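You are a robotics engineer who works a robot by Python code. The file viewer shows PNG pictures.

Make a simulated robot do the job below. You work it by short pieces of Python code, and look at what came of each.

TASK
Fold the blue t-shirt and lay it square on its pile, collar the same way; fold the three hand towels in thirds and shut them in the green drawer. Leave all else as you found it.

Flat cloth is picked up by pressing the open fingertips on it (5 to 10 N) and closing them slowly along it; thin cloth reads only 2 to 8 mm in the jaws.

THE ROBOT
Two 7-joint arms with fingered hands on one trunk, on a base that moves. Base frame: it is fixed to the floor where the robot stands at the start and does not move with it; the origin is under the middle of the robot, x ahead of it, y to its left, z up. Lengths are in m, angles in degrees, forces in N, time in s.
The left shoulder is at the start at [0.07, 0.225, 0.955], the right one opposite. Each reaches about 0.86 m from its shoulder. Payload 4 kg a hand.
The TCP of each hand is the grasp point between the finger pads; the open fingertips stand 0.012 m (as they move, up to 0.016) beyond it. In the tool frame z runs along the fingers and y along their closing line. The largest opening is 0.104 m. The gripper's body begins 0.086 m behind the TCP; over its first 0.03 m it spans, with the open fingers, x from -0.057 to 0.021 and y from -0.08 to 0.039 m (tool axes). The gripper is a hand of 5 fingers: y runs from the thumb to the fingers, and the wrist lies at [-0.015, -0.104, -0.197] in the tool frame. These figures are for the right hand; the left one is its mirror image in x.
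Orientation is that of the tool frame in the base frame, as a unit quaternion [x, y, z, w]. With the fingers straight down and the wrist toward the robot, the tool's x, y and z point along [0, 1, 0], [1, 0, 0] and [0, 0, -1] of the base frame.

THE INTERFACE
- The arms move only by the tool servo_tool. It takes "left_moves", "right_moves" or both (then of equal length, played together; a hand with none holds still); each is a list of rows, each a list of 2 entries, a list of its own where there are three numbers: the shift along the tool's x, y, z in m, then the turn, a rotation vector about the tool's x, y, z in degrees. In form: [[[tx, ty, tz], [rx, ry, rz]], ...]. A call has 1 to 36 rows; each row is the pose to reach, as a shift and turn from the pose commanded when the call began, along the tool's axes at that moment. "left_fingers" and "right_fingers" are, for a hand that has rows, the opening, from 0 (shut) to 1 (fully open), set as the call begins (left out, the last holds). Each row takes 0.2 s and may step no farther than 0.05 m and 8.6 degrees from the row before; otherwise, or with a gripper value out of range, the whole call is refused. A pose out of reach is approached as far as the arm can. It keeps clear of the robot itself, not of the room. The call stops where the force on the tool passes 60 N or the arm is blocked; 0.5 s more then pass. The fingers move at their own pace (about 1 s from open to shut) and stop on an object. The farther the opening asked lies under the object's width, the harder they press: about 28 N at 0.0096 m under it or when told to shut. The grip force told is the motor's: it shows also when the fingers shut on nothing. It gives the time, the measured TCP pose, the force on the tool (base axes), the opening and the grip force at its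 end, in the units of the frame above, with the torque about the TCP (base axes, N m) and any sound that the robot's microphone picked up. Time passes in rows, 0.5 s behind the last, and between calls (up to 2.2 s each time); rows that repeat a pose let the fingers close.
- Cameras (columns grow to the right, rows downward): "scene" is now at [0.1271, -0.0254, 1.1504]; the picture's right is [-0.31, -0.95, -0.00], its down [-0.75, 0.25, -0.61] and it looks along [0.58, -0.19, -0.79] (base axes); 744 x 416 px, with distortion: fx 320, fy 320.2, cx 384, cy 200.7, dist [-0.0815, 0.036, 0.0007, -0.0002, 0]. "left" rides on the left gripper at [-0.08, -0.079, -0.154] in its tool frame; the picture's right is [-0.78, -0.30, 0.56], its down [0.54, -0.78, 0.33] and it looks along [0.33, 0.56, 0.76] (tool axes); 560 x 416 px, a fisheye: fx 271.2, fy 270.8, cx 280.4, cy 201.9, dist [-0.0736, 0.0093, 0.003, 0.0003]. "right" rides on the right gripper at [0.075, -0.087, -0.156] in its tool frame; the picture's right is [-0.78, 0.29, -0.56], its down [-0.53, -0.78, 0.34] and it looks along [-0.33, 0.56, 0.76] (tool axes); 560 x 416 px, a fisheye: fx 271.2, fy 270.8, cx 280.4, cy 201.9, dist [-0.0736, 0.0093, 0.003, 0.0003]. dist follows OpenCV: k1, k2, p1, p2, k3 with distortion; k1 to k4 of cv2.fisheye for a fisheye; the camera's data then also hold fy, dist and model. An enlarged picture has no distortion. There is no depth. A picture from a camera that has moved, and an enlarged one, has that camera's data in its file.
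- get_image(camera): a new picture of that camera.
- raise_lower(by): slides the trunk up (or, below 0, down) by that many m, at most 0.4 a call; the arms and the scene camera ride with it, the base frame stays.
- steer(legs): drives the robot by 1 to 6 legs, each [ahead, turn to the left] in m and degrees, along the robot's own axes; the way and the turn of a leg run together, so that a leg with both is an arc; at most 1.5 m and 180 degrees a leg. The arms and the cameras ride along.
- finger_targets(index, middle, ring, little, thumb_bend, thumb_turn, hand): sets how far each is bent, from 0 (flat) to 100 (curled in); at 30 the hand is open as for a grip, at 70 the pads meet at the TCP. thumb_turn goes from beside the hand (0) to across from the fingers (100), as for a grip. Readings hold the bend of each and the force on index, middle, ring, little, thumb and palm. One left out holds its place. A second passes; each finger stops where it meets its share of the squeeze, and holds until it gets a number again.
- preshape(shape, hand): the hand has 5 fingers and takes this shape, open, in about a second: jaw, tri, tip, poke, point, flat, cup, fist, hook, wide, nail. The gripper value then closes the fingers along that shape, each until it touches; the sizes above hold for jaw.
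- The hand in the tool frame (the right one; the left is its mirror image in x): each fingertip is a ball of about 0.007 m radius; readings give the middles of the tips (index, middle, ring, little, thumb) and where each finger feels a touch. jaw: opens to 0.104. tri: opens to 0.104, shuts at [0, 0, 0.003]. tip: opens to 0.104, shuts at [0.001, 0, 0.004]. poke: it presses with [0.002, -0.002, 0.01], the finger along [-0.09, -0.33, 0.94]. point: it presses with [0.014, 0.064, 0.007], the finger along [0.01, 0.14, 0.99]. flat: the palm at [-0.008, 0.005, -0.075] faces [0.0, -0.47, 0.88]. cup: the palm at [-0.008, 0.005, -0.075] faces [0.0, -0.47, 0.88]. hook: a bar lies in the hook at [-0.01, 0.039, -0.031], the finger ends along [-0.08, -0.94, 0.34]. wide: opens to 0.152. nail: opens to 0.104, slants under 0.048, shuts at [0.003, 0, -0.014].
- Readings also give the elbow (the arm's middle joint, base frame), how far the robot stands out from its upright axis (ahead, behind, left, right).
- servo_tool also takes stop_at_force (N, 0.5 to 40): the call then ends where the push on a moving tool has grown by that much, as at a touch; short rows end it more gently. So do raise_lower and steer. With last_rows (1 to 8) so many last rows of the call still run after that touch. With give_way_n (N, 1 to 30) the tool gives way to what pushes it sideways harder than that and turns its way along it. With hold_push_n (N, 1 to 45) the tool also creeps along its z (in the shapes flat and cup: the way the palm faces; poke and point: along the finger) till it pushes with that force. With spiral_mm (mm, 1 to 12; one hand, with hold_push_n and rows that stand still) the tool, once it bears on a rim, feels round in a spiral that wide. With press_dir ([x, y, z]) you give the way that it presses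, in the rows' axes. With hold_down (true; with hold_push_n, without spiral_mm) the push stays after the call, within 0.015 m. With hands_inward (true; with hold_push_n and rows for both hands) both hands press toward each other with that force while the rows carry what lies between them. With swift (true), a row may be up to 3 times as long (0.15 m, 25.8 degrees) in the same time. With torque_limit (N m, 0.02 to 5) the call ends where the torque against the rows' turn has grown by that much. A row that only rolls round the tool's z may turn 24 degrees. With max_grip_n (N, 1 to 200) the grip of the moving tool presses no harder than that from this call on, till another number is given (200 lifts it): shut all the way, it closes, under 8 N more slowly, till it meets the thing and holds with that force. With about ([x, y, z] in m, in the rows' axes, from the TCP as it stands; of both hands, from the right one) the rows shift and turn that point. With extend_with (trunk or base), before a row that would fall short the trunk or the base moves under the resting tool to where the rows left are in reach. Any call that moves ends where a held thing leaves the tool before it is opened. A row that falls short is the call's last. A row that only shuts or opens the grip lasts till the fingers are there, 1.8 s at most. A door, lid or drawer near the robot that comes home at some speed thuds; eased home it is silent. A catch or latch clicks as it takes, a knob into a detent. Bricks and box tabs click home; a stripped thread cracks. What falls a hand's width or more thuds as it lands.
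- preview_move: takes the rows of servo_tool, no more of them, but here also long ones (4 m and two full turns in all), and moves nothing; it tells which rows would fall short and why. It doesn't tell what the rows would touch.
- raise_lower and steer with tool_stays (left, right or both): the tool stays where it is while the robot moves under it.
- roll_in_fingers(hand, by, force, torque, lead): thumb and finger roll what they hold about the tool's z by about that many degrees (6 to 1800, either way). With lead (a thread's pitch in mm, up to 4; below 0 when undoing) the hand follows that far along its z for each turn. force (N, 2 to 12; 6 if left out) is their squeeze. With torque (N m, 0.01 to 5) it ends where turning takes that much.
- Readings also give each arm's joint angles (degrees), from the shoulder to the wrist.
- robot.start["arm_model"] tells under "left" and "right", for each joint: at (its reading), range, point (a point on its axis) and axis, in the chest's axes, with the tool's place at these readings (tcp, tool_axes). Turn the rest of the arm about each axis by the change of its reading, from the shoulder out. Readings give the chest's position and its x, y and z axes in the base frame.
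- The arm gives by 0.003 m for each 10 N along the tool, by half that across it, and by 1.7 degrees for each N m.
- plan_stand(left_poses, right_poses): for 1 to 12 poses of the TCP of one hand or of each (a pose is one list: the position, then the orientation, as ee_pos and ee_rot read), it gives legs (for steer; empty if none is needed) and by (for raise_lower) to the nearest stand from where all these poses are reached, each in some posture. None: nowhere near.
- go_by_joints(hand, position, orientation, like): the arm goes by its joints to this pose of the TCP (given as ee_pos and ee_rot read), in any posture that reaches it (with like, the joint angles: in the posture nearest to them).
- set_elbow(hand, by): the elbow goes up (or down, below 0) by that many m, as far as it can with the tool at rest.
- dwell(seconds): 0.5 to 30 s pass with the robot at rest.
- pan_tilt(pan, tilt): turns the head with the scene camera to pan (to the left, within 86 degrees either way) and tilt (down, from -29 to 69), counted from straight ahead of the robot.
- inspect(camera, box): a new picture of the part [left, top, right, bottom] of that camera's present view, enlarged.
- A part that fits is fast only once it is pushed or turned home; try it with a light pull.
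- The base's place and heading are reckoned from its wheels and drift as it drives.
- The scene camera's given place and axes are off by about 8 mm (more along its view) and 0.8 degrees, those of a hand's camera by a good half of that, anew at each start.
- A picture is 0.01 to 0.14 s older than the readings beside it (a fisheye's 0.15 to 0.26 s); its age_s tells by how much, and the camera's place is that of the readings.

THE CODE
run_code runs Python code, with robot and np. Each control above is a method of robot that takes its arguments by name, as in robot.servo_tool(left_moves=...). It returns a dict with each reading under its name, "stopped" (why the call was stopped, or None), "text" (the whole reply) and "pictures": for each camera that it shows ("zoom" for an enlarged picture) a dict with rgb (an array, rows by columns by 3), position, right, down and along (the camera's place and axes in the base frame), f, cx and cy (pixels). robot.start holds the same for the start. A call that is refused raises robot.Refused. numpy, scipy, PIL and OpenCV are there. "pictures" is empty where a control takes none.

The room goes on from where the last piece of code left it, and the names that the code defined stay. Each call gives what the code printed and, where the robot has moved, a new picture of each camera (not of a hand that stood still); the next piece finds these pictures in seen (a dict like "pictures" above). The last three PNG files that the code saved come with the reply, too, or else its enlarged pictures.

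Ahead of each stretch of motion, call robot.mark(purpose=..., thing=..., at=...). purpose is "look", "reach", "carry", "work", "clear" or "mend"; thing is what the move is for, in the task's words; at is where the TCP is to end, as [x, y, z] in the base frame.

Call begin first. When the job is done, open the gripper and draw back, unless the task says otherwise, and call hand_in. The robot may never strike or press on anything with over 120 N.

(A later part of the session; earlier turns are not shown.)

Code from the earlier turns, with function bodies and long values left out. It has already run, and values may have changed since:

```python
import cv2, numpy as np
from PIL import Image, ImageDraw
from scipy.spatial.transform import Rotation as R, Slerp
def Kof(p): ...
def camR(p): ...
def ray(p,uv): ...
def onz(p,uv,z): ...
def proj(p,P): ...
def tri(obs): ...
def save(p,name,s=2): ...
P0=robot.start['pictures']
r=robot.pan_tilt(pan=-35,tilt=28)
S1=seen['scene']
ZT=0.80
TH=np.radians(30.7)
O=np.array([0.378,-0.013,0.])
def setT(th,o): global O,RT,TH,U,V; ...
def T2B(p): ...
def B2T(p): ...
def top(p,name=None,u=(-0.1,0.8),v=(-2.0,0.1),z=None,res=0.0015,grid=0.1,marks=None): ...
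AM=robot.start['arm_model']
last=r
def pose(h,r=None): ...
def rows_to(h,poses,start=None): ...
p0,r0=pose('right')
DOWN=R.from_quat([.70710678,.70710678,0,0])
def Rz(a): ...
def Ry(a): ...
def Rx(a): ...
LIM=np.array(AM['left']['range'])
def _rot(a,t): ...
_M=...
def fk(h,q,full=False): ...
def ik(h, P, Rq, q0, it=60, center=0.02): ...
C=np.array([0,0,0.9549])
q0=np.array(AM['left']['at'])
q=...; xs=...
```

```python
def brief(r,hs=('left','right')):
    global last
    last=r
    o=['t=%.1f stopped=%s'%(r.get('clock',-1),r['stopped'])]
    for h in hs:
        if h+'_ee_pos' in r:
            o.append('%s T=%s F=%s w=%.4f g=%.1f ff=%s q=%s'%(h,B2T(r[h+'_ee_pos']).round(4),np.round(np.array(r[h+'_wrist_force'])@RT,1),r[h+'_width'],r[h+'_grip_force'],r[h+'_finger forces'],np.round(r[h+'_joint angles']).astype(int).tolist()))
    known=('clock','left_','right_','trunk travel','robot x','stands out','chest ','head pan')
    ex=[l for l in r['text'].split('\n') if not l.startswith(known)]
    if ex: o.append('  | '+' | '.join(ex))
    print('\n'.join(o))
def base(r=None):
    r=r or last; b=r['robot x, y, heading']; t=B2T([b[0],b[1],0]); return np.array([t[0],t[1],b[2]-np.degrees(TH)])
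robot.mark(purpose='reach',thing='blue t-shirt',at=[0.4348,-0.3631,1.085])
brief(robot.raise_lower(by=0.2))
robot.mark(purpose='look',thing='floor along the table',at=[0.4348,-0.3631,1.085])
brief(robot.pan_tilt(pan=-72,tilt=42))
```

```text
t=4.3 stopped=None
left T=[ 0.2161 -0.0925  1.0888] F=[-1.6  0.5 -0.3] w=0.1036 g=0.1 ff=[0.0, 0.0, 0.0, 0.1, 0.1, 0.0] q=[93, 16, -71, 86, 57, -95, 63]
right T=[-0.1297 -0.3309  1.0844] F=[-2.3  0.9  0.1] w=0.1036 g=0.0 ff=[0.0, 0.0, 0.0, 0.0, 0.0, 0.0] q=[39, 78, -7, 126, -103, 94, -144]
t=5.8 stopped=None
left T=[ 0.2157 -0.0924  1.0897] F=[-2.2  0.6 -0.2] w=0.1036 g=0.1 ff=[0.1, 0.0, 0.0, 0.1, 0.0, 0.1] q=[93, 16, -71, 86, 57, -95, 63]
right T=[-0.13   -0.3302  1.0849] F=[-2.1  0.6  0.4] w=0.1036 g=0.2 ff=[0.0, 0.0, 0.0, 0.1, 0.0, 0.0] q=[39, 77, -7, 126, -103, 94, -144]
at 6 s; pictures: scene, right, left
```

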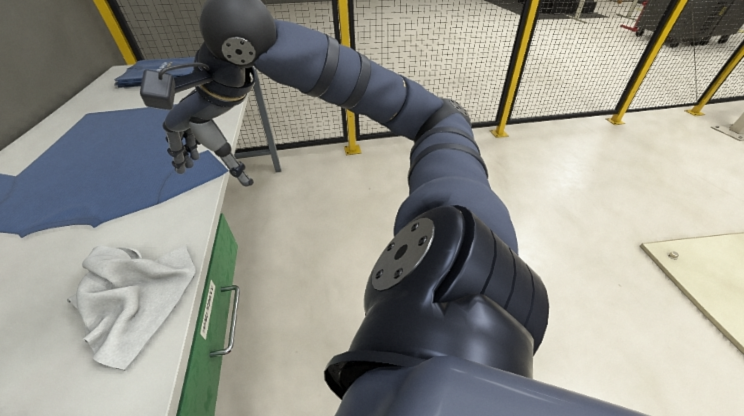

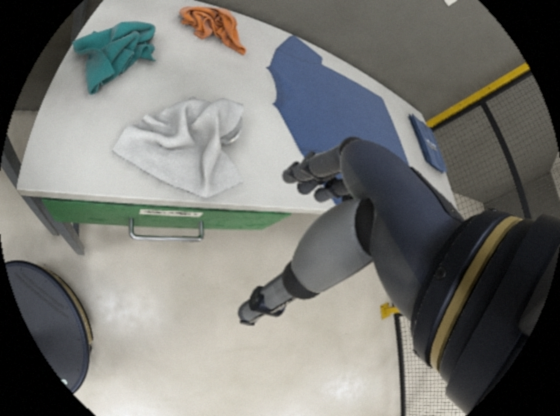

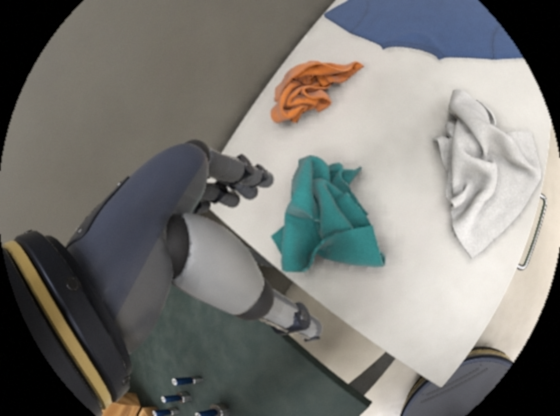

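```python
S2=seen['scene'];R2=seen['right'];L2=seen['left']
print('plate',B2T(onz(S2,[(641,245),(744,236),(744,360)],0)))
print('leg',B2T(onz(S2,[(277,171),(352,152)],0)))
for nm,obs in dict(hL=[(P0['scene'],(437,180)),(S1,(362,339)),(S2,(228,352)),(P0['right'],(141,204)),(R2,(133,236))],
                   hR=[(P0['scene'],(481,140)),(S1,(396,286)),(S2,(237,288)),(P0['right'],(242,208)),(R2,(201,239))],
                   corner=[(P0['scene'],(316,221)),(L2,(444,385)),(R2,(17,190))]).items():
    X,e=tri(obs);print(nm,B2T(X),e)
def grip(yaw=0,pitch=0,roll=0):
    # orientation in table frame; pitch>0 swings the fingers forward
    return Rz(np.degrees(TH)+yaw)*Ry(-pitch)*Rx(roll)*DOWN
def chestT(u,v,hd,h):
    return T2B([u,v,0.9549+h]),Rz(np.degrees(TH)+hd)
def simpath(hand,poses,st,q0,show=True):
    c,rc=chestT(*st); q=np.array(q0,float); out=[]
    for p,rr in poses:
        q,ep,er=ik(hand,rc.inv().apply(T2B(p)-c),rc.inv()*rr,q)
        el=B2T(rc.apply(fk(hand,q,True)[2][3])+c)
        out.append((q,ep,er))
        if show: print(hand,np.round(p,2),q.round().astype(int),'err %.3f %.1f'%(ep,er),'elbow',el.round(2))
    return out
ql=last['left_joint angles'];qr=last['right_joint angles']
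st=(-0.40,-1.02,0,0.2)
simpath('left',[([.1,-.8,.95],grip()),([.04,-.79,.81],grip()),([.24,-.79,1.0],grip()),([.44,-.79,.83],grip())],st,ql)
simpath('right',[([.1,-1.3,.95],grip()),([.15,-1.27,.81],grip()),([.24,-1.27,.9],grip()),([.34,-1.27,.83],grip())],st,qr)
st=(-0.06,-1.02,0,0.2)
simpath('left',[([.5,-.8,.95],grip()),([.70,-.79,.81],grip()),([.51,-.79,1.0],grip()),([.32,-.79,.83],grip())],st,ql)
simpath('right',[([.5,-1.3,.95],grip()),([.6,-1.27,.81],grip()),([.51,-1.27,.9],grip()),([.42,-1.27,.83],grip())],st,qr);
```

```text
plate [[-1.9874 -0.7005  0.    ]
 [-2.6464 -0.6221  0.    ]
 [-1.8918 -0.0828  0.    ]]
leg [[ 0.0504 -1.8777  0.    ]
 [-0.5139 -1.9985  0.    ]]
hL [-0.0372 -0.2535  0.6901] [0.0037, 0.0031, 0.0036, 0.0051, 0.0045]
hR [-0.0406 -0.4073  0.694 ] [0.0018, 0.0012, 0.0023, 0.0009, 0.0037]
corner [ 0.0003 -0.0031  0.7956] [0.0026, 0.001, 0.0017]
left [ 0.1  -0.8   0.95] [ 76  61 -75 126  52 -80  65] err 0.000 0.0 elbow [-0.16 -0.52  1.12]
left [ 0.04 -0.79  0.81] [ 56  65 -84 131  26 -68  77] err 0.000 0.0 elbow [-0.2  -0.5   1.07]
left [ 0.24 -0.79  1.  ] [ 84  46 -74  93  60 -76  47] err 0.000 0.0 elbow [-0.09 -0.57  1.13]
left [ 0.44 -0.79  0.83] [ 77   3 -78   3  77 -40   1] err 0.042 0.7 elbow [-0.01 -0.8   1.08]
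right [ 0.1  -1.3   0.95] [  53   66  -49  125 -127   80 -129] err 0.000 0.0 elbow [-0.21 -1.54  1.08]
right [ 0.15 -1.27  0.81] [  55   57  -73  109 -143   62 -120] err 0.000 0.0 elbow [-0.16 -1.51  1.05]
right [ 0.24 -1.27  0.9 ] [  79   49  -85   93 -125   62 -129] err 0.000 0.0 elbow [-0.1  -1.48  1.11]
right [ 0.34 -1.27  0.83] [  81   31  -98   57 -112   43 -141] err 0.000 0.0 elbow [-0.04 -1.4   1.11]
left [ 0.5  -0.8   0.95] [ 76  55 -74 113  53 -77  59] err 0.000 0.0 elbow [ 0.21 -0.54  1.11]
left [ 0.7  -0.79  0.81] [ 71  24 -77  46  56 -48  29] err 0.000 0.0 elbow [ 0.3  -0.68  1.06]
left [ 0.51 -0.79  1.  ] [ 84  55 -75 110  60 -79  55] err 0.000 0.0 elbow [ 0.22 -0.54  1.14]
left [ 0.32 -0.79  0.83] [ 55  72 -86 143  22 -73  82] err 0.000 0.0 elbow [ 0.11 -0.49  1.08]
right [ 0.5  -1.3   0.95] [  63   60  -57  112 -126   77 -133] err 0.000 0.0 elbow [ 0.17 -1.52  1.08]
right [ 0.6  -1.27  0.81] [  71   44  -86   82 -131   52 -129] err 0.000 0.0 elbow [ 0.25 -1.46  1.07]
right [ 0.51 -1.27  0.9 ] [  81   58  -89  110 -128   64 -120] err 0.000 0.0 elbow [ 0.2  -1.51  1.13]
right [ 0.42 -1.27  0.83] [  69   66  -92  125 -145   63 -107] err 0.000 0.0 elbow [ 0.15 -1.54  1.1 ]
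at 6 s; pictures: none, as the robot has not moved
```

```python
def legs_to(u,v,hd,rev=False):
    b=base(); d=np.array([u-b[0],v-b[1]]); a=np.degrees(np.arctan2(d[1],d[0])); L=float(np.linalg.norm(d))
    if rev: a+=180; L=-L
    w=lambda x:(x+180)%360-180
    return [[0.0,float(w(a-b[2]))],[L,0.0],[0.0,float(w(hd-a))]]
lg=legs_to(-0.345,-1.03,0);print(lg)
robot.mark(purpose='reach',thing='blue t-shirt',at=T2B([0.27,-1.01,1.09]).tolist())
brief(robot.steer(legs=lg));print(base())
brief(robot.pan_tilt(pan=0,tilt=48))
```

```text
[[0.0, -60.80950889298228], [1.23671746801603, 0.0], [0.0, 91.20950889298229]]
t=18.4 stopped=None
left T=[ 0.2834 -1.0385  1.0893] F=[1.7 2.  0.8] w=0.1036 g=0.1 ff=[0.0, 0.0, 0.0, 0.1, 0.0, 0.1] q=[93, 17, -71, 86, 57, -95, 63]
right T=[ 0.0983 -1.4158  1.0852] F=[-2.1  0.2  0.7] w=0.1036 g=0.1 ff=[0.0, 0.1, 0.1, 0.0, 0.0, 0.0] q=[40, 77, -7, 126, -103, 94, -144]
[-0.3261 -1.0468 -1.5   ]
t=20.2 stopped=None
left T=[ 0.2833 -1.0389  1.0894] F=[1.4 2.  1. ] w=0.1036 g=0.1 ff=[0.0, 0.0, 0.0, 0.0, 0.0, 0.1] q=[93, 17, -71, 86, 57, -95, 63]
right T=[ 0.0982 -1.416   1.085 ] F=[-2.1  0.4 -0.1] w=0.1036 g=0.0 ff=[0.0, 0.1, 0.1, 0.0, 0.0, 0.1] q=[40, 77, -7, 126, -103, 94, -144]
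at 20 s; pictures: scene, right, left
```

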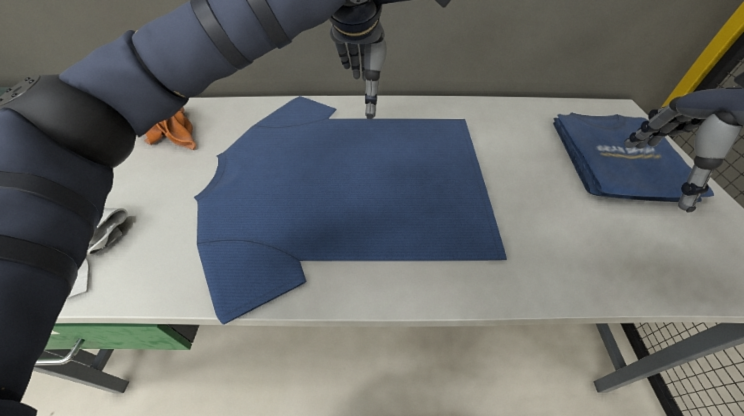

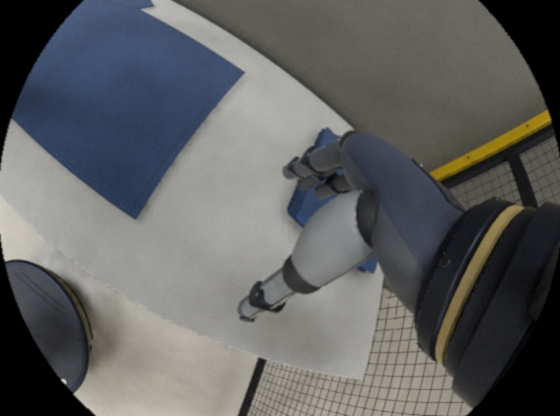

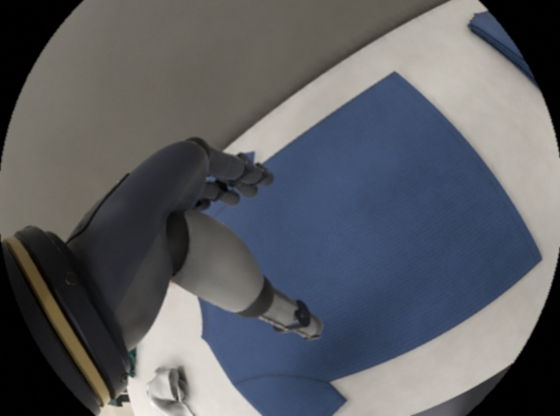

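```python
S3=seen['scene'];R3=seen['right'];L3=seen['left']
def zoom(cam,box): return robot.inspect(camera=cam,box=[int(b) for b in box])['pictures']['zoom']
Za=zoom('scene',[170,85,530,335]);Zb=zoom('scene',[535,90,744,215])
for nm,obs in dict(hemN=[(S3,(507,259.5)),(R3,(136,219)),(L3,(542,259))],hemF=[(S3,(465,119)),(R3,(245,72)),(L3,(395,71))],slv=[(S3,(306,282)),(L3,(347,401))],slvF=[(S3,(336,109)),(R3,(155,6))]).items():
    X,e=tri(obs);print(nm,B2T(X),e)
top([S3,Za,Zb],'a.png',v=(-2.0,-0.3),res=0.00125)
save(Zb,'b.png',1.6); save(Za,'c.png',1.6)
print('front edge',B2T(onz(S3,[(60,317),(400,320.5),(740,316)],ZT)))
print('back edge',B2T(onz(S3,[(195,97),(400,95),(632,99)],ZT)))
```

```text
hemN [ 0.138  -1.305   0.8042] [0.0025, 0.0015, 0.0011]
hemF [ 0.6314 -1.3151  0.805 ] [0.0014, 0.0061, 0.0058]
slv [ 0.0982 -0.9056  0.8087] [0.0001, 0.0001]
slvF [ 0.7033 -0.9157  0.7959] [0.0047, 0.0047]
front edge [[ 0.0388 -0.4592  0.8   ]
 [ 0.0237 -1.0798  0.8   ]
 [ 0.0099 -1.7023  0.8   ]]
back edge [[ 0.8073 -0.4177  0.8   ]
 [ 0.7864 -1.1248  0.8   ]
 [ 0.7634 -1.9345  0.8   ]]
at 20 s; pictures: a.png, b.png, c.png
```

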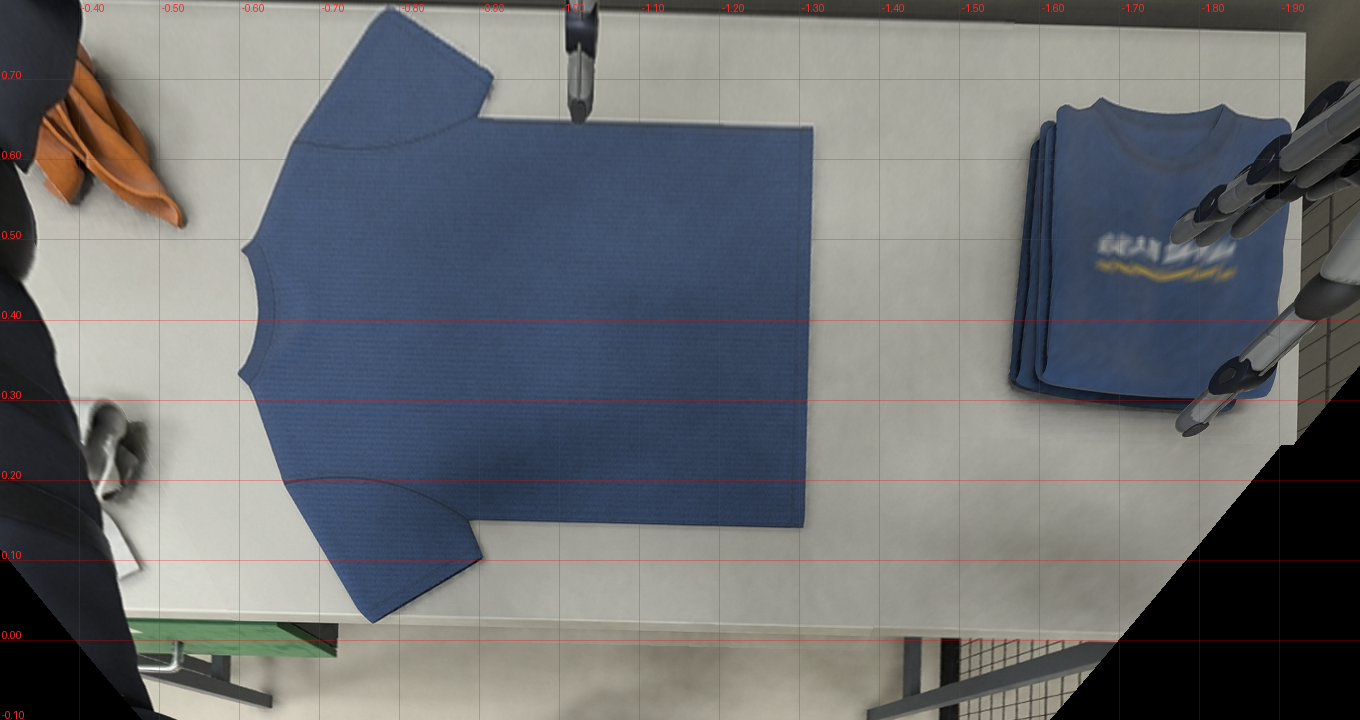

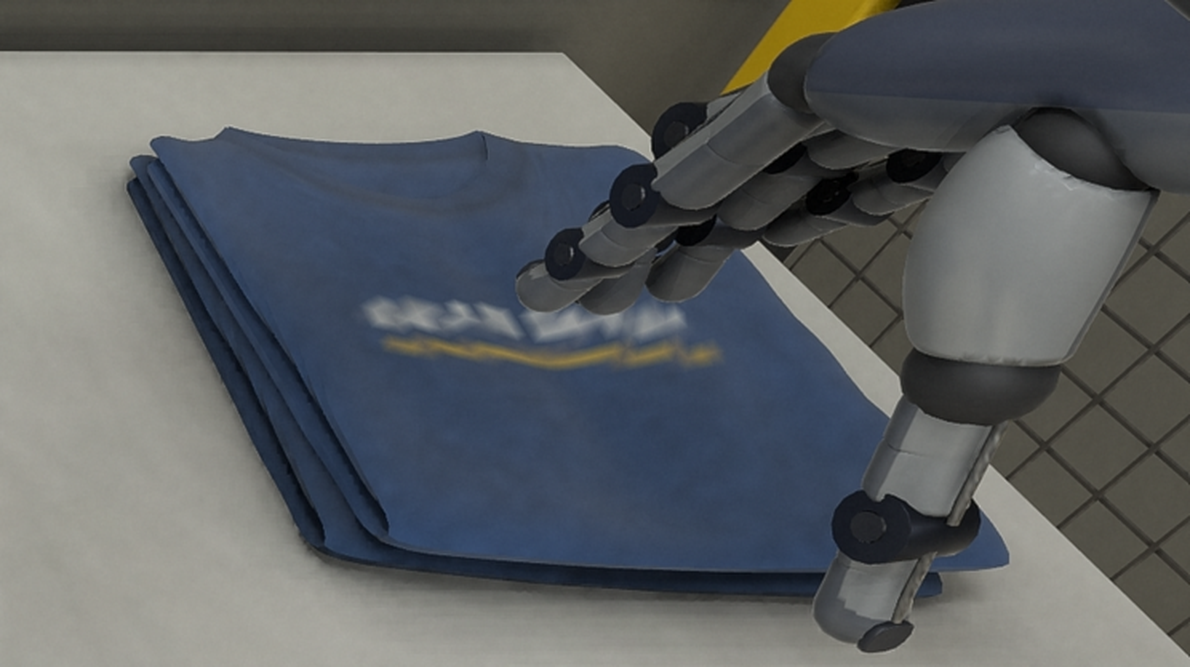

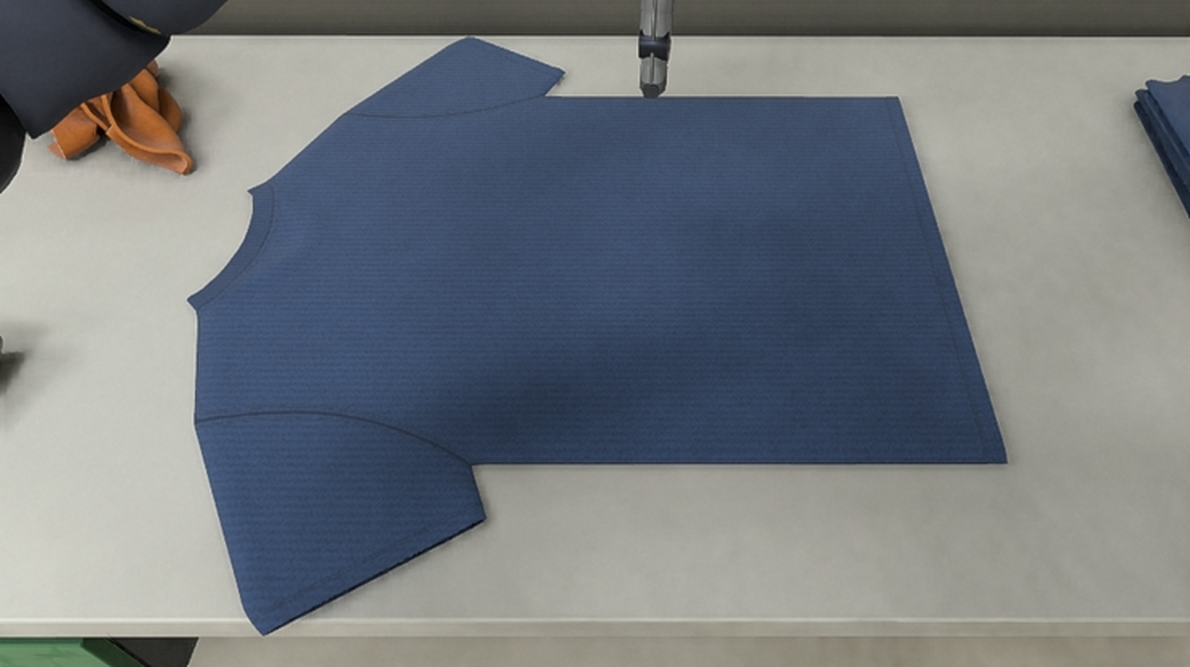

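```python
def tips(h,r=None):
    r=r or last; p,q=pose(h,r); return p+q.apply(np.array(r[h+'_fingertips']))
def reg(front,vref,vpt):
    # front: base-frame points on the front edge ; vpt base point having table v=vref
    front=np.array(front); d=front[0]-front[-1]; th=np.arctan2(d[1],d[0])-np.pi/2
    setT(th,[front[0][0],front[0][1],0]); t=B2T(vpt); setT(th,T2B([0,t[1]-vref,0]))
fe=onz(S3,[(60,317),(740,316)],ZT); 
reg(fe,-1.9,onz(S3,[(632,99)],ZT)[0]); print(np.degrees(TH),O,base())
def overlay(p,P,name,s=1.5,r=3):
    I=Image.fromarray(p['rgb'].astype(np.uint8));I=I.resize((int(I.width*s),int(I.height*s)),Image.LANCZOS);d=ImageDraw.Draw(I)
    for (x,y),X in zip(proj(p,P),np.reshape(P,(-1,3))):
        x=(x+.5)*s;y=(y+.5)*s; rr=0.007*p['f']*s/np.dot(X-p['position'],p['along']) if r is None else r
        d.ellipse([x-rr,y-rr,x+rr,y+rr],outline=(255,0,0))
    I.save(name)
Zc=zoom('scene',[300,35,440,125]);Zd=zoom('scene',[600,115,744,220])
overlay(Zc,tips('left'),'a.png',r=None);overlay(Zd,tips('right'),'b.png',r=None)
overlay(R3,tips('right'),'c.png',s=2,r=None)
```

```text
29.371810432302148 [ 0.4291 -0.003   0.    ] [-0.3511 -1.0378 -0.1718]
at 20 s; pictures: a.png, b.png, c.png
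```

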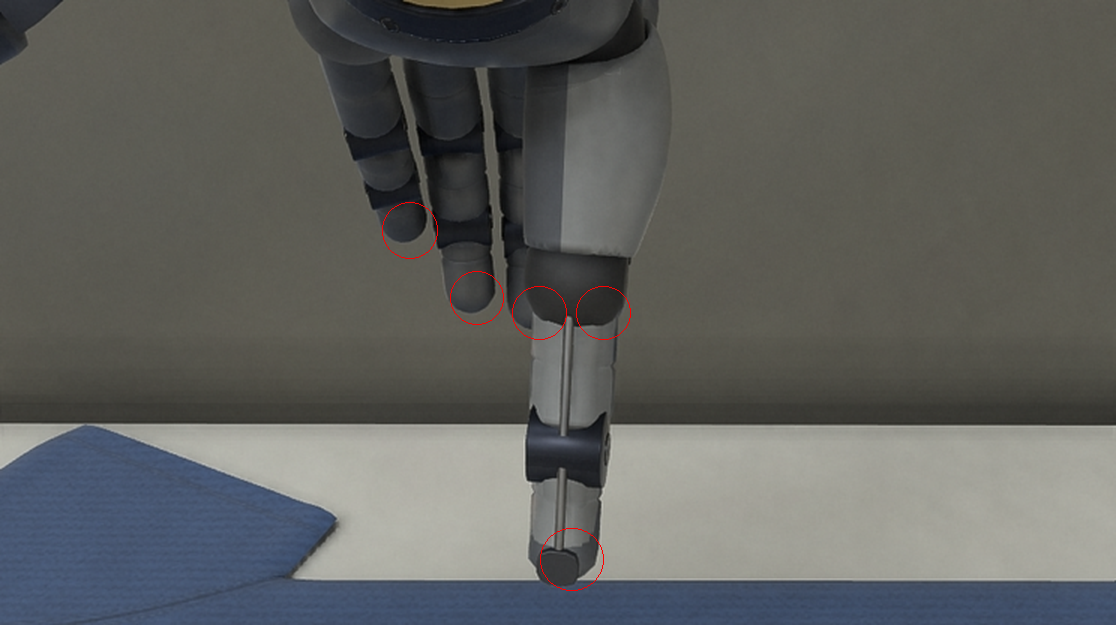

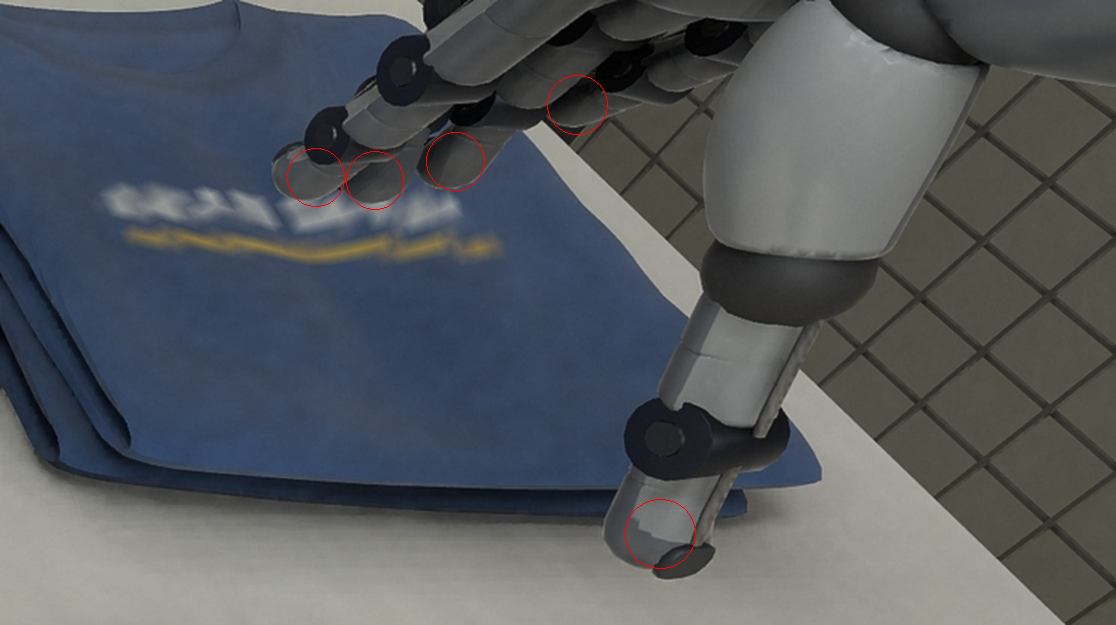

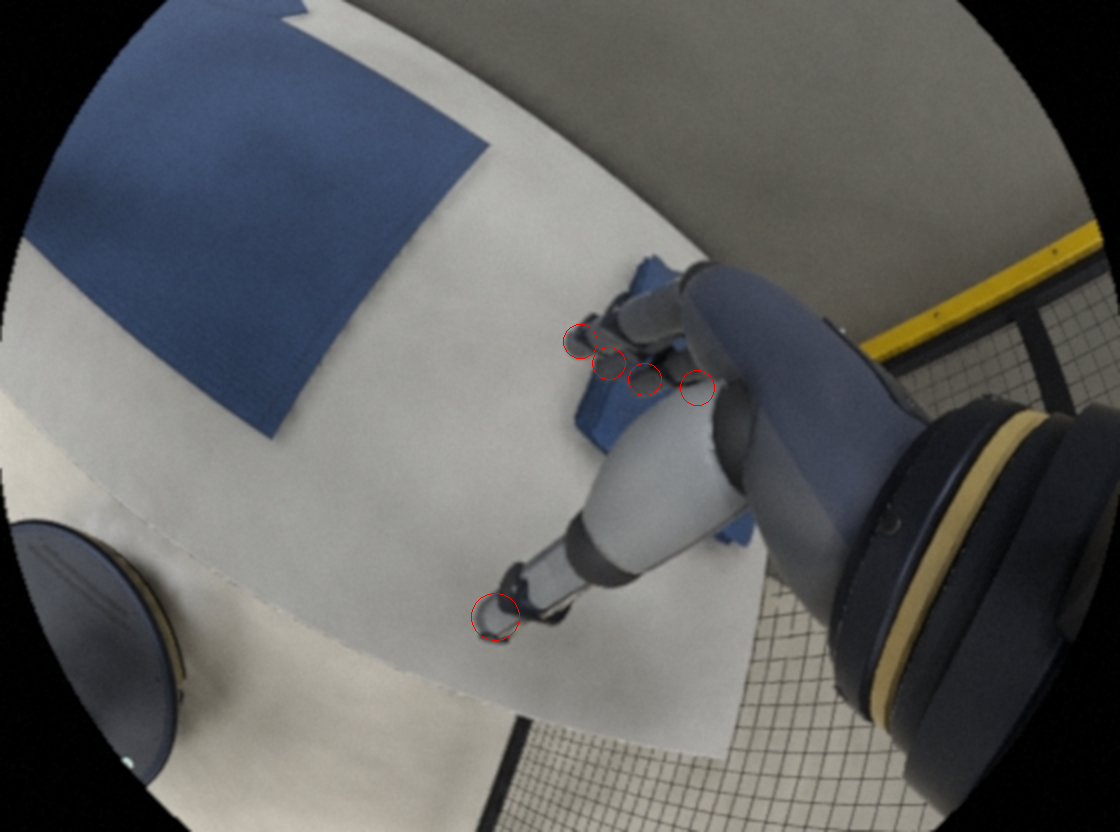

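```python
for k,v in dict(hemF=(899,97),hemN=(1007,462),pitN=(471,464),slN1=(486,518),slN2=(264,635),shN=(195,424),nkN=(188,299),nkF=(248,191),shF=(347,114),slF2=(470,37),slF1=(565,71),pitF=(546,96)).items():
    print(k,B2T(onz(Za,[np.array(v)/1.6],ZT+0.004)[0]))
for z in (0.835,0.845,0.855):
    print(z,[B2T(onz(Zb,[np.array(v)/1.6],z)[0]).round(3)[:2].tolist() for v in [(155,140),(228,128),(484,131),(640,152),(1008,563),(388,540)]])
print('bottom',[B2T(onz(Zb,[np.array(v)/1.6],0.805)[0]).round(3)[:2].tolist() for v in [(128,187),(308,545),(940,595)]])
top([S3,Za,Zb],'a.png',u=(-0.05,0.8),v=(-1.95,-0.5),res=0.001,grid=0.05)
```

```text
hemF [ 0.6147 -1.284   0.804 ]
hemN [ 0.12   -1.2818  0.804 ]
pitN [ 0.1191 -0.8666  0.804 ]
slN1 [ 0.0734 -0.8857  0.804 ]
slN2 [-0.0118 -0.7514  0.804 ]
shN [ 0.1566 -0.6383  0.804 ]
nkN [ 0.2932 -0.5775  0.804 ]
nkF [ 0.4456 -0.5782  0.804 ]
shF [ 0.582  -0.6435  0.804 ]
slF2 [ 0.751  -0.7553  0.804 ]
slF1 [ 0.6712 -0.8854  0.804 ]
pitF [ 0.6178 -0.8682  0.804 ]
0.835 [[0.598, -1.558], [0.611, -1.605], [0.607, -1.751], [0.586, -1.829], [0.268, -1.807], [0.282, -1.542]]
0.845 [[0.583, -1.548], [0.595, -1.594], [0.591, -1.737], [0.57, -1.813], [0.258, -1.792], [0.273, -1.533]]
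0.855 [[0.567, -1.538], [0.579, -1.583], [0.576, -1.724], [0.555, -1.798], [0.249, -1.777], [0.263, -1.523]]
bottom [[0.596, -1.554], [0.308, -1.533], [0.276, -1.806]]
at 20 s; pictures: a.png
```

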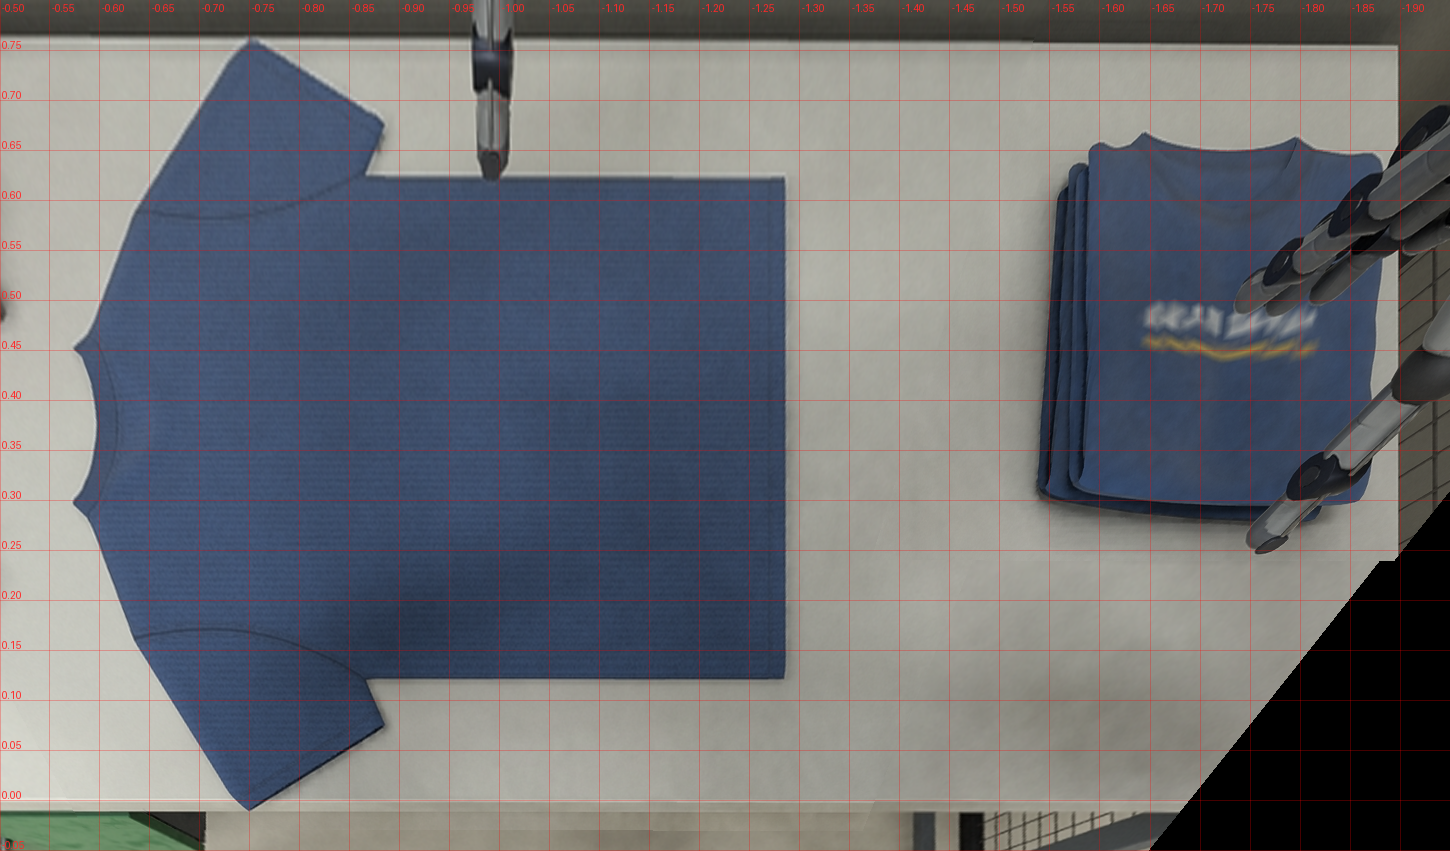

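```python
from scipy.interpolate import PchipInterpolator, CubicSpline
def poseT(h,r=None):
    p,q=pose(h,r); return B2T(p),q
def curve(h,wps,n=400):
    # wps: list of (pT, R or None); returns dense positions (table frame) and rotations, parameter by waypoint index
    p0,q0=poseT(h); P=[p0];Q=[q0]
    for w in wps:
        P.append(np.array(w[0],float)); Q.append(w[1] if len(w)>1 and w[1] is not None else Q[-1])
    return np.array(P),R.concatenate(Q)
def plan(left=None,right=None,step=0.035,rstep=6.5,nmin=2,ease=True):
    H={h:curve(h,w) for h,w in (('left',left),('right',right)) if w is not None}
    m=len(next(iter(H.values()))[0])
    seg=np.zeros(m-1)
    for P,Q in H.values():
        assert len(P)==m
        seg=np.maximum(seg,np.maximum(np.linalg.norm(np.diff(P,axis=0),axis=1)/step,np.degrees((Q[:-1].inv()*Q[1:]).magnitude())/rstep))
    seg=np.maximum(seg,1e-3); t=np.r_[0,np.cumsum(seg)]
    n=max(nmin,int(np.ceil(t[-1]))+(1 if ease else 0))
    while True:
        w=np.ones(n)
        if ease and n>=3: w[0]=0.55;w[-1]=0.45
        s=np.clip(np.cumsum(w)/w.sum()*t[-1],0,t[-1])
        out={};ok=True
        for h,(P,Q) in H.items():
            pp=PchipInterpolator(t,P)(s) if m>2 else P[0]+(P[1]-P[0])*(s/t[-1])[:,None]
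            qq=Slerp(t,Q)(s)
            dp=np.linalg.norm(np.diff(np.vstack([P[0],pp]),axis=0),axis=1).max()
            qa=R.concatenate([Q[0],qq]); dr=np.degrees((qa[:-1].inv()*qa[1:]).magnitude()).max()
            if dp>0.048 or dr>8.3: ok=False
            out[h]=[(T2B(a),b) for a,b in zip(pp,qq)]
        if ok: return out
        n+=1
def pv(pl):
    kw={h+'_moves':rows_to(h,v[:36]) if len(v)<=36 else rows_to(h,[v[int(round(i))] for i in np.linspace(0,len(v)-1,36)]) for h,v in pl.items()}
    t=robot.preview_move(**kw)['text']; ls=[l for l in t.split('\n') if 'fingertips' not in l]
    return ls
def go(left=None,right=None,lf=None,rf=None,step=0.035,rstep=6.5,nmin=2,ease=True,hold=0,check=True,quiet=False,**kw):
    pl=plan(left,right,step,rstep,nmin,ease)
    if check:
        ls=pv(pl)
        if any('would fall short' in l and 'none' not in l.split(':')[1][:8] for l in ls):
            print('NOT RUN',ls); raise RuntimeError('short')
    for h in pl: pl[h]=pl[h]+[pl[h][-1]]*hold
    n=len(next(iter(pl.values()))); k=int(np.ceil(n/36)); idx=np.array_split(np.arange(n),k)
    for j,ii in enumerate(idx):
        a={h+'_moves':rows_to(h,[v[i] for i in ii]) for h,v in pl.items()}
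        if j==0:
            if lf is not None: a['left_fingers']=lf
            if rf is not None: a['right_fingers']=rf
        r=robot.servo_tool(**a,**kw)
        global last; last=r
        if r['stopped']: break
    if not quiet: brief(r,tuple(pl))
    return r
def still(hs,n=4,lf=None,rf=None,shift=None,**kw):
    a={}
    for h in hs:
        d=np.zeros(3) if not shift or h not in shift else pose(h)[1].inv().apply(RT@np.array(shift[h],float))
        a[h+'_moves']=[[(d*(i+1)/n).tolist(),[0,0,0]] for i in range(n)]
    if lf is not None: a['left_fingers']=lf
    if rf is not None: a['right_fingers']=rf
    r=robot.servo_tool(**a,**kw); brief(r,hs); return r
def mark(p,t,at): robot.mark(purpose=p,thing=t,at=[float(x) for x in T2B(at)])
G=grip()
Lw=[([0.10,-0.80,0.93],G),([0.045,-0.765,0.86],G),([0.043,-0.765,0.829],G)]
Rw=[([0.14,-1.29,0.93],G),([0.160,-1.245,0.86],G),([0.160,-1.245,0.829],G)]
print(pv(plan(Lw,Rw)))
```

```text
['every row is in reach']
at 20 s; pictures: scene
```

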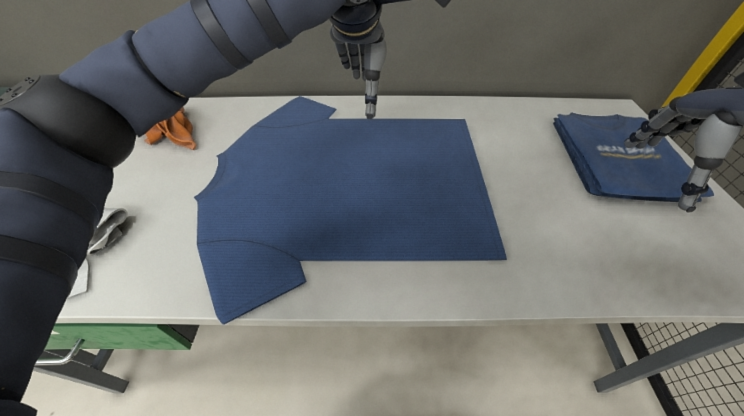

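```python
mark('reach','blue t-shirt',Lw[-1][0])
r=go(Lw,Rw,lf=0.55,rf=0.55)
print(B2T(tips('left')));print(B2T(tips('right')))
print(r['text'])
```

```text
t=23.5 stopped=None
left T=[ 0.0423 -0.7648  0.829 ] F=[-1.   1.3  0.6] w=0.0578 g=0.1 ff=[0.0, 0.0, 0.0, 0.1, 0.1, 0.0] q=[51, 78, -81, 139, 26, -64, 76]
right T=[ 0.1602 -1.245   0.8285] F=[-0.  -0.9  0.8] w=0.0570 g=0.1 ff=[0.1, 0.1, 0.1, 0.0, 0.1, 0.0] q=[30, 45, -42, 118, -153, 81, -131]
  | left joints allow a turn about the tool's z of: [240.0, -90.0] | right joints allow a turn about the tool's z of: [50.0, -40.0]
[[ 0.0782 -0.7711  0.825 ]
 [ 0.0784 -0.7537  0.8247]
 [ 0.0786 -0.7379  0.8286]
 [ 0.081  -0.722   0.8408]
 [ 0.0063 -0.7645  0.8264]]
[[ 0.1952 -1.2394  0.8244]
 [ 0.1961 -1.2562  0.8251]
 [ 0.1979 -1.2721  0.8281]
 [ 0.199  -1.2875  0.8408]
 [ 0.1243 -1.2451  0.8254]]
clock: 23.5
left_ee_pos: [0.841, -0.6487, 0.829]
left_ee_rot: [0.505, 0.863, -0.001, 0.0]
left_wrist_force: [-1.5, 0.6, 0.6]
left_moment: [-0.1, -0.12, 0.0]
left_width: 0.0578
left_grip_force: 0.1
left_shape: jaw
left_bend: [48.0, 48.0, 48.0, 48.0, 47.0, 100.0]
left_finger forces: [0.0, 0.0, 0.0, 0.1, 0.1, 0.0]
left_fingertips: [[-0.0063, 0.0359, 0.0039], [0.0111, 0.0361, 0.0042], [0.0269, 0.0363, 0.0003], [0.0428, 0.0387, -0.0119], [0.0002, -0.036, 0.0027]]
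left_joint angles: [51.3, 78.2, -81.3, 138.9, 25.7, -63.8, 76.1]
left_elbow: [0.484, -0.534, 1.105]
right_ee_pos: [1.1793, -1.0094, 0.8285]
right_ee_rot: [0.505, 0.863, 0.001, 0.0]
right_wrist_force: [0.4, -0.8, 0.8]
right_moment: [0.04, 0.02, 0.09]
right_width: 0.057
right_grip_force: 0.1
right_shape: jaw
right_bend: [48.0, 48.0, 48.0, 48.0, 47.0, 100.0]
right_finger forces: [0.1, 0.1, 0.1, 0.0, 0.1, 0.0]
right_fingertips: [[0.0056, 0.035, 0.0042], [-0.0112, 0.0359, 0.0035], [-0.0271, 0.0377, 0.0004], [-0.0424, 0.0389, -0.0123], [-0.0001, -0.0359, 0.003]]
right_joint angles: [30.5, 45.4, -41.8, 118.2, -152.8, 80.6, -130.7]
right_elbow: [1.028, -1.369, 0.956]
left joints allow a turn about the tool's z of: [240.0, -90.0]
right joints allow a turn about the tool's z of: [50.0, -40.0]
trunk travel left (down, up): [-0.651, 0.289]
robot x, y, heading: [0.6321, -1.0796, 29.2]
stands out: [0.58, 0.27, 0.61, 0.53]
chest position: [0.6281, -1.0766, 1.1567]
chest axes: [[0.8722, 0.4892, 0.0001], [-0.4892, 0.8722, -0.0002], [-0.0002, 0.0001, 1.0]]
head pan, tilt: [0.0, 48.1]
at 23 s; pictures: scene, right, left
```

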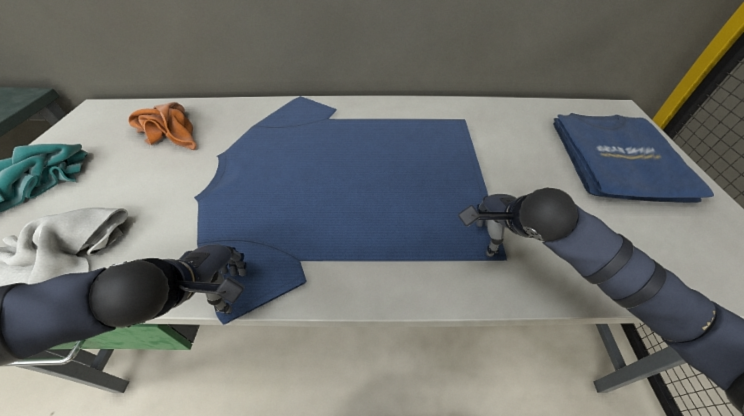

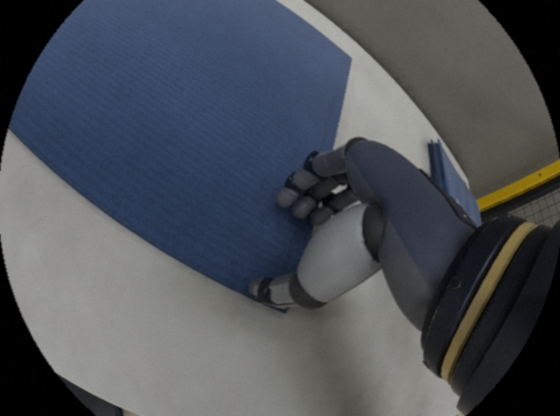

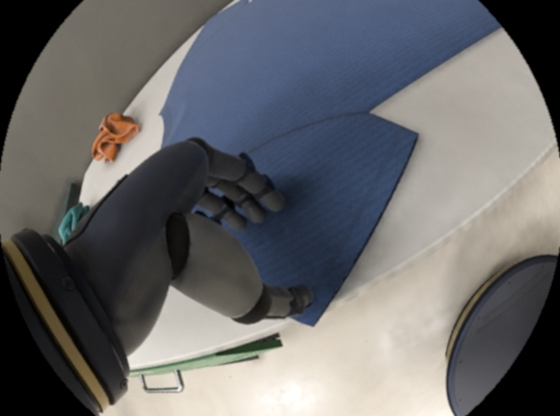

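```python
r=still(('left','right'),n=6,shift={'left':[0.008,0.003,-0.004],'right':[0.004,0,-0.004]},hold_push_n=7)
print(B2T(tips('left')));print(B2T(tips('right')))
```

```text
t=25.0 stopped=None
left T=[ 0.0512 -0.7624  0.8155] F=[-0.6  0.9  1.9] w=0.0578 g=0.1 ff=[0.0, 0.0, 0.0, 0.1, 0.1, 0.0] q=[50, 77, -82, 136, 24, -62, 76]
right T=[ 0.164  -1.2452  0.8172] F=[-1.2 -0.3  1.9] w=0.0570 g=0.1 ff=[0.1, 0.0, 0.0, 0.0, 0.0, 0.0] q=[30, 45, -43, 117, -154, 79, -131]
  | left joints allow a turn about the tool's z of: [240.0, -100.0] | right joints allow a turn about the tool's z of: [310.0, -40.0]
[[ 0.0871 -0.7687  0.8115]
 [ 0.0873 -0.7513  0.8112]
 [ 0.0875 -0.7355  0.8151]
 [ 0.0899 -0.7196  0.8273]
 [ 0.0152 -0.7622  0.8129]]
[[ 0.199  -1.2396  0.813 ]
 [ 0.1999 -1.2564  0.8137]
 [ 0.2017 -1.2723  0.8168]
 [ 0.2029 -1.2876  0.8295]
 [ 0.1281 -1.2453  0.8142]]
at 25 s; pictures: scene, right, left
```

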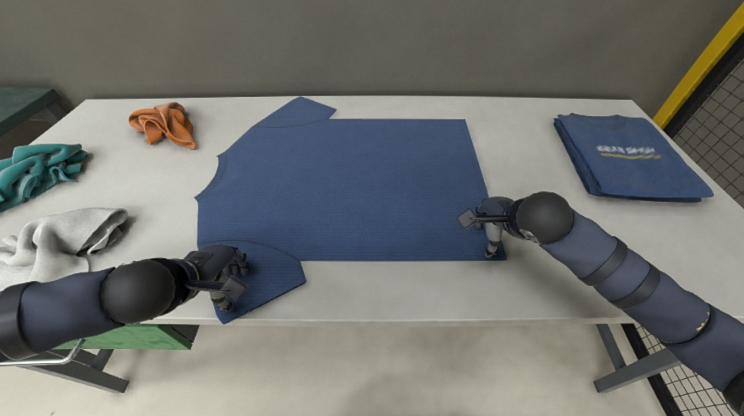

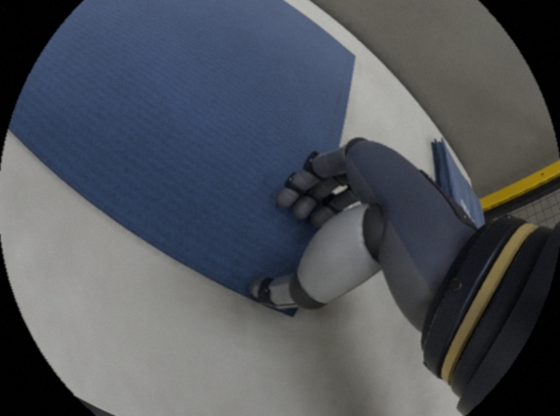

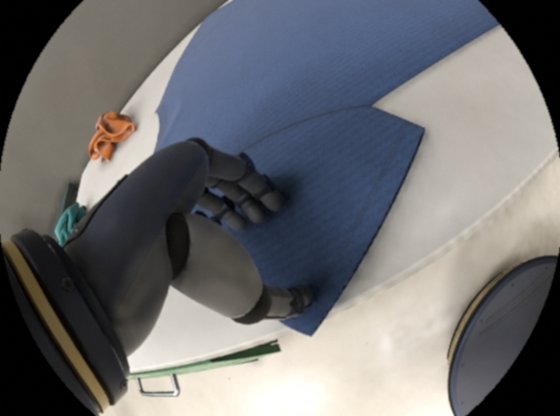

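```python
r=still(('left','right'),n=7,hold_push_n=7)
print(B2T(tips('left')));print(B2T(tips('right')))
```

```text
t=26.9 stopped=None
left T=[ 0.0509 -0.7615  0.813 ] F=[0.4 1.7 6.7] w=0.0566 g=0.0 ff=[0.1, 0.0, 0.1, 0.0, 0.1, 0.0] q=[50, 77, -82, 136, 23, -62, 76]
right T=[ 0.1643 -1.2451  0.814 ] F=[-1.9 -0.7  6.3] w=0.0566 g=0.0 ff=[0.1, 0.0, 0.0, 0.1, 0.0, 0.1] q=[30, 45, -43, 116, -154, 78, -131]
  | left joints allow a turn about the tool's z of: [240.0, -100.0] | right joints allow a turn about the tool's z of: [310.0, -40.0]
[[ 0.0868 -0.7677  0.8093]
 [ 0.087  -0.7503  0.809 ]
 [ 0.0872 -0.7345  0.813 ]
 [ 0.0895 -0.7186  0.8252]
 [ 0.0144 -0.7618  0.81  ]]
[[ 0.1991 -1.2387  0.81  ]
 [ 0.1993 -1.2567  0.8097]
 [ 0.2019 -1.2723  0.8139]
 [ 0.203  -1.2876  0.8266]
 [ 0.1284 -1.2452  0.8107]]
at 27 s; pictures: scene, right
```

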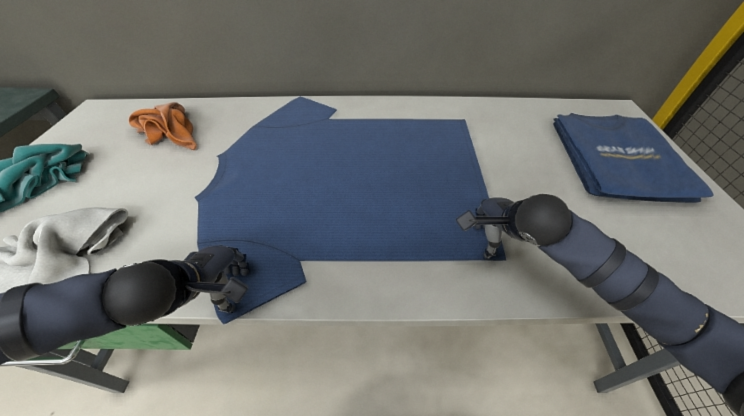

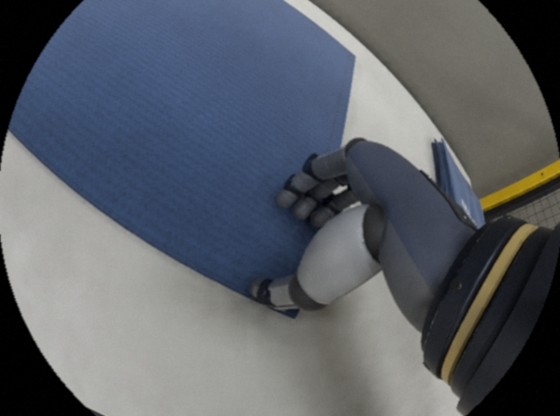

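```python
mark('work','blue t-shirt',poseT('left')[0])
r=still(('left','right'),n=8,lf=0,rf=0,hold_push_n=7,max_grip_n=7)
print(B2T(tips('left')));print(B2T(tips('right')))
save(zoom('left',[170,130,450,360]),'a.png',1.5);save(zoom('right',[150,130,430,360]),'b.png',1.5)
```

```text
t=29.1 stopped=None
left T=[ 0.0509 -0.7618  0.8138] F=[0.3 1.9 6.4] w=0.0039 g=0.0 ff=[0.0, 0.0, 0.1, 0.1, 0.0, 0.0] q=[50, 77, -82, 136, 24, -62, 76]
right T=[ 0.1646 -1.2452  0.8149] F=[-1.6 -1.5  7.4] w=0.0000 g=0.0 ff=[0.0, 0.0, 0.1, 0.0, 0.0, 0.0] q=[30, 45, -43, 116, -154, 78, -131]
  | left joints allow a turn about the tool's z of: [240.0, -100.0] | right joints allow a turn about the tool's z of: [310.0, -40.0]
[[ 0.0559 -0.7676  0.8084]
 [ 0.0584 -0.7512  0.81  ]
 [ 0.0575 -0.7355  0.8135]
 [ 0.0643 -0.7191  0.8265]
 [ 0.0379 -0.7622  0.8109]]
[[ 0.1699 -1.2389  0.8106]
 [ 0.1722 -1.2562  0.8106]
 [ 0.1704 -1.2718  0.8138]
 [ 0.1734 -1.2882  0.8278]
 [ 0.1515 -1.2449  0.8114]]
at 30 s; pictures: scene, right, left, a.png, b.png
```

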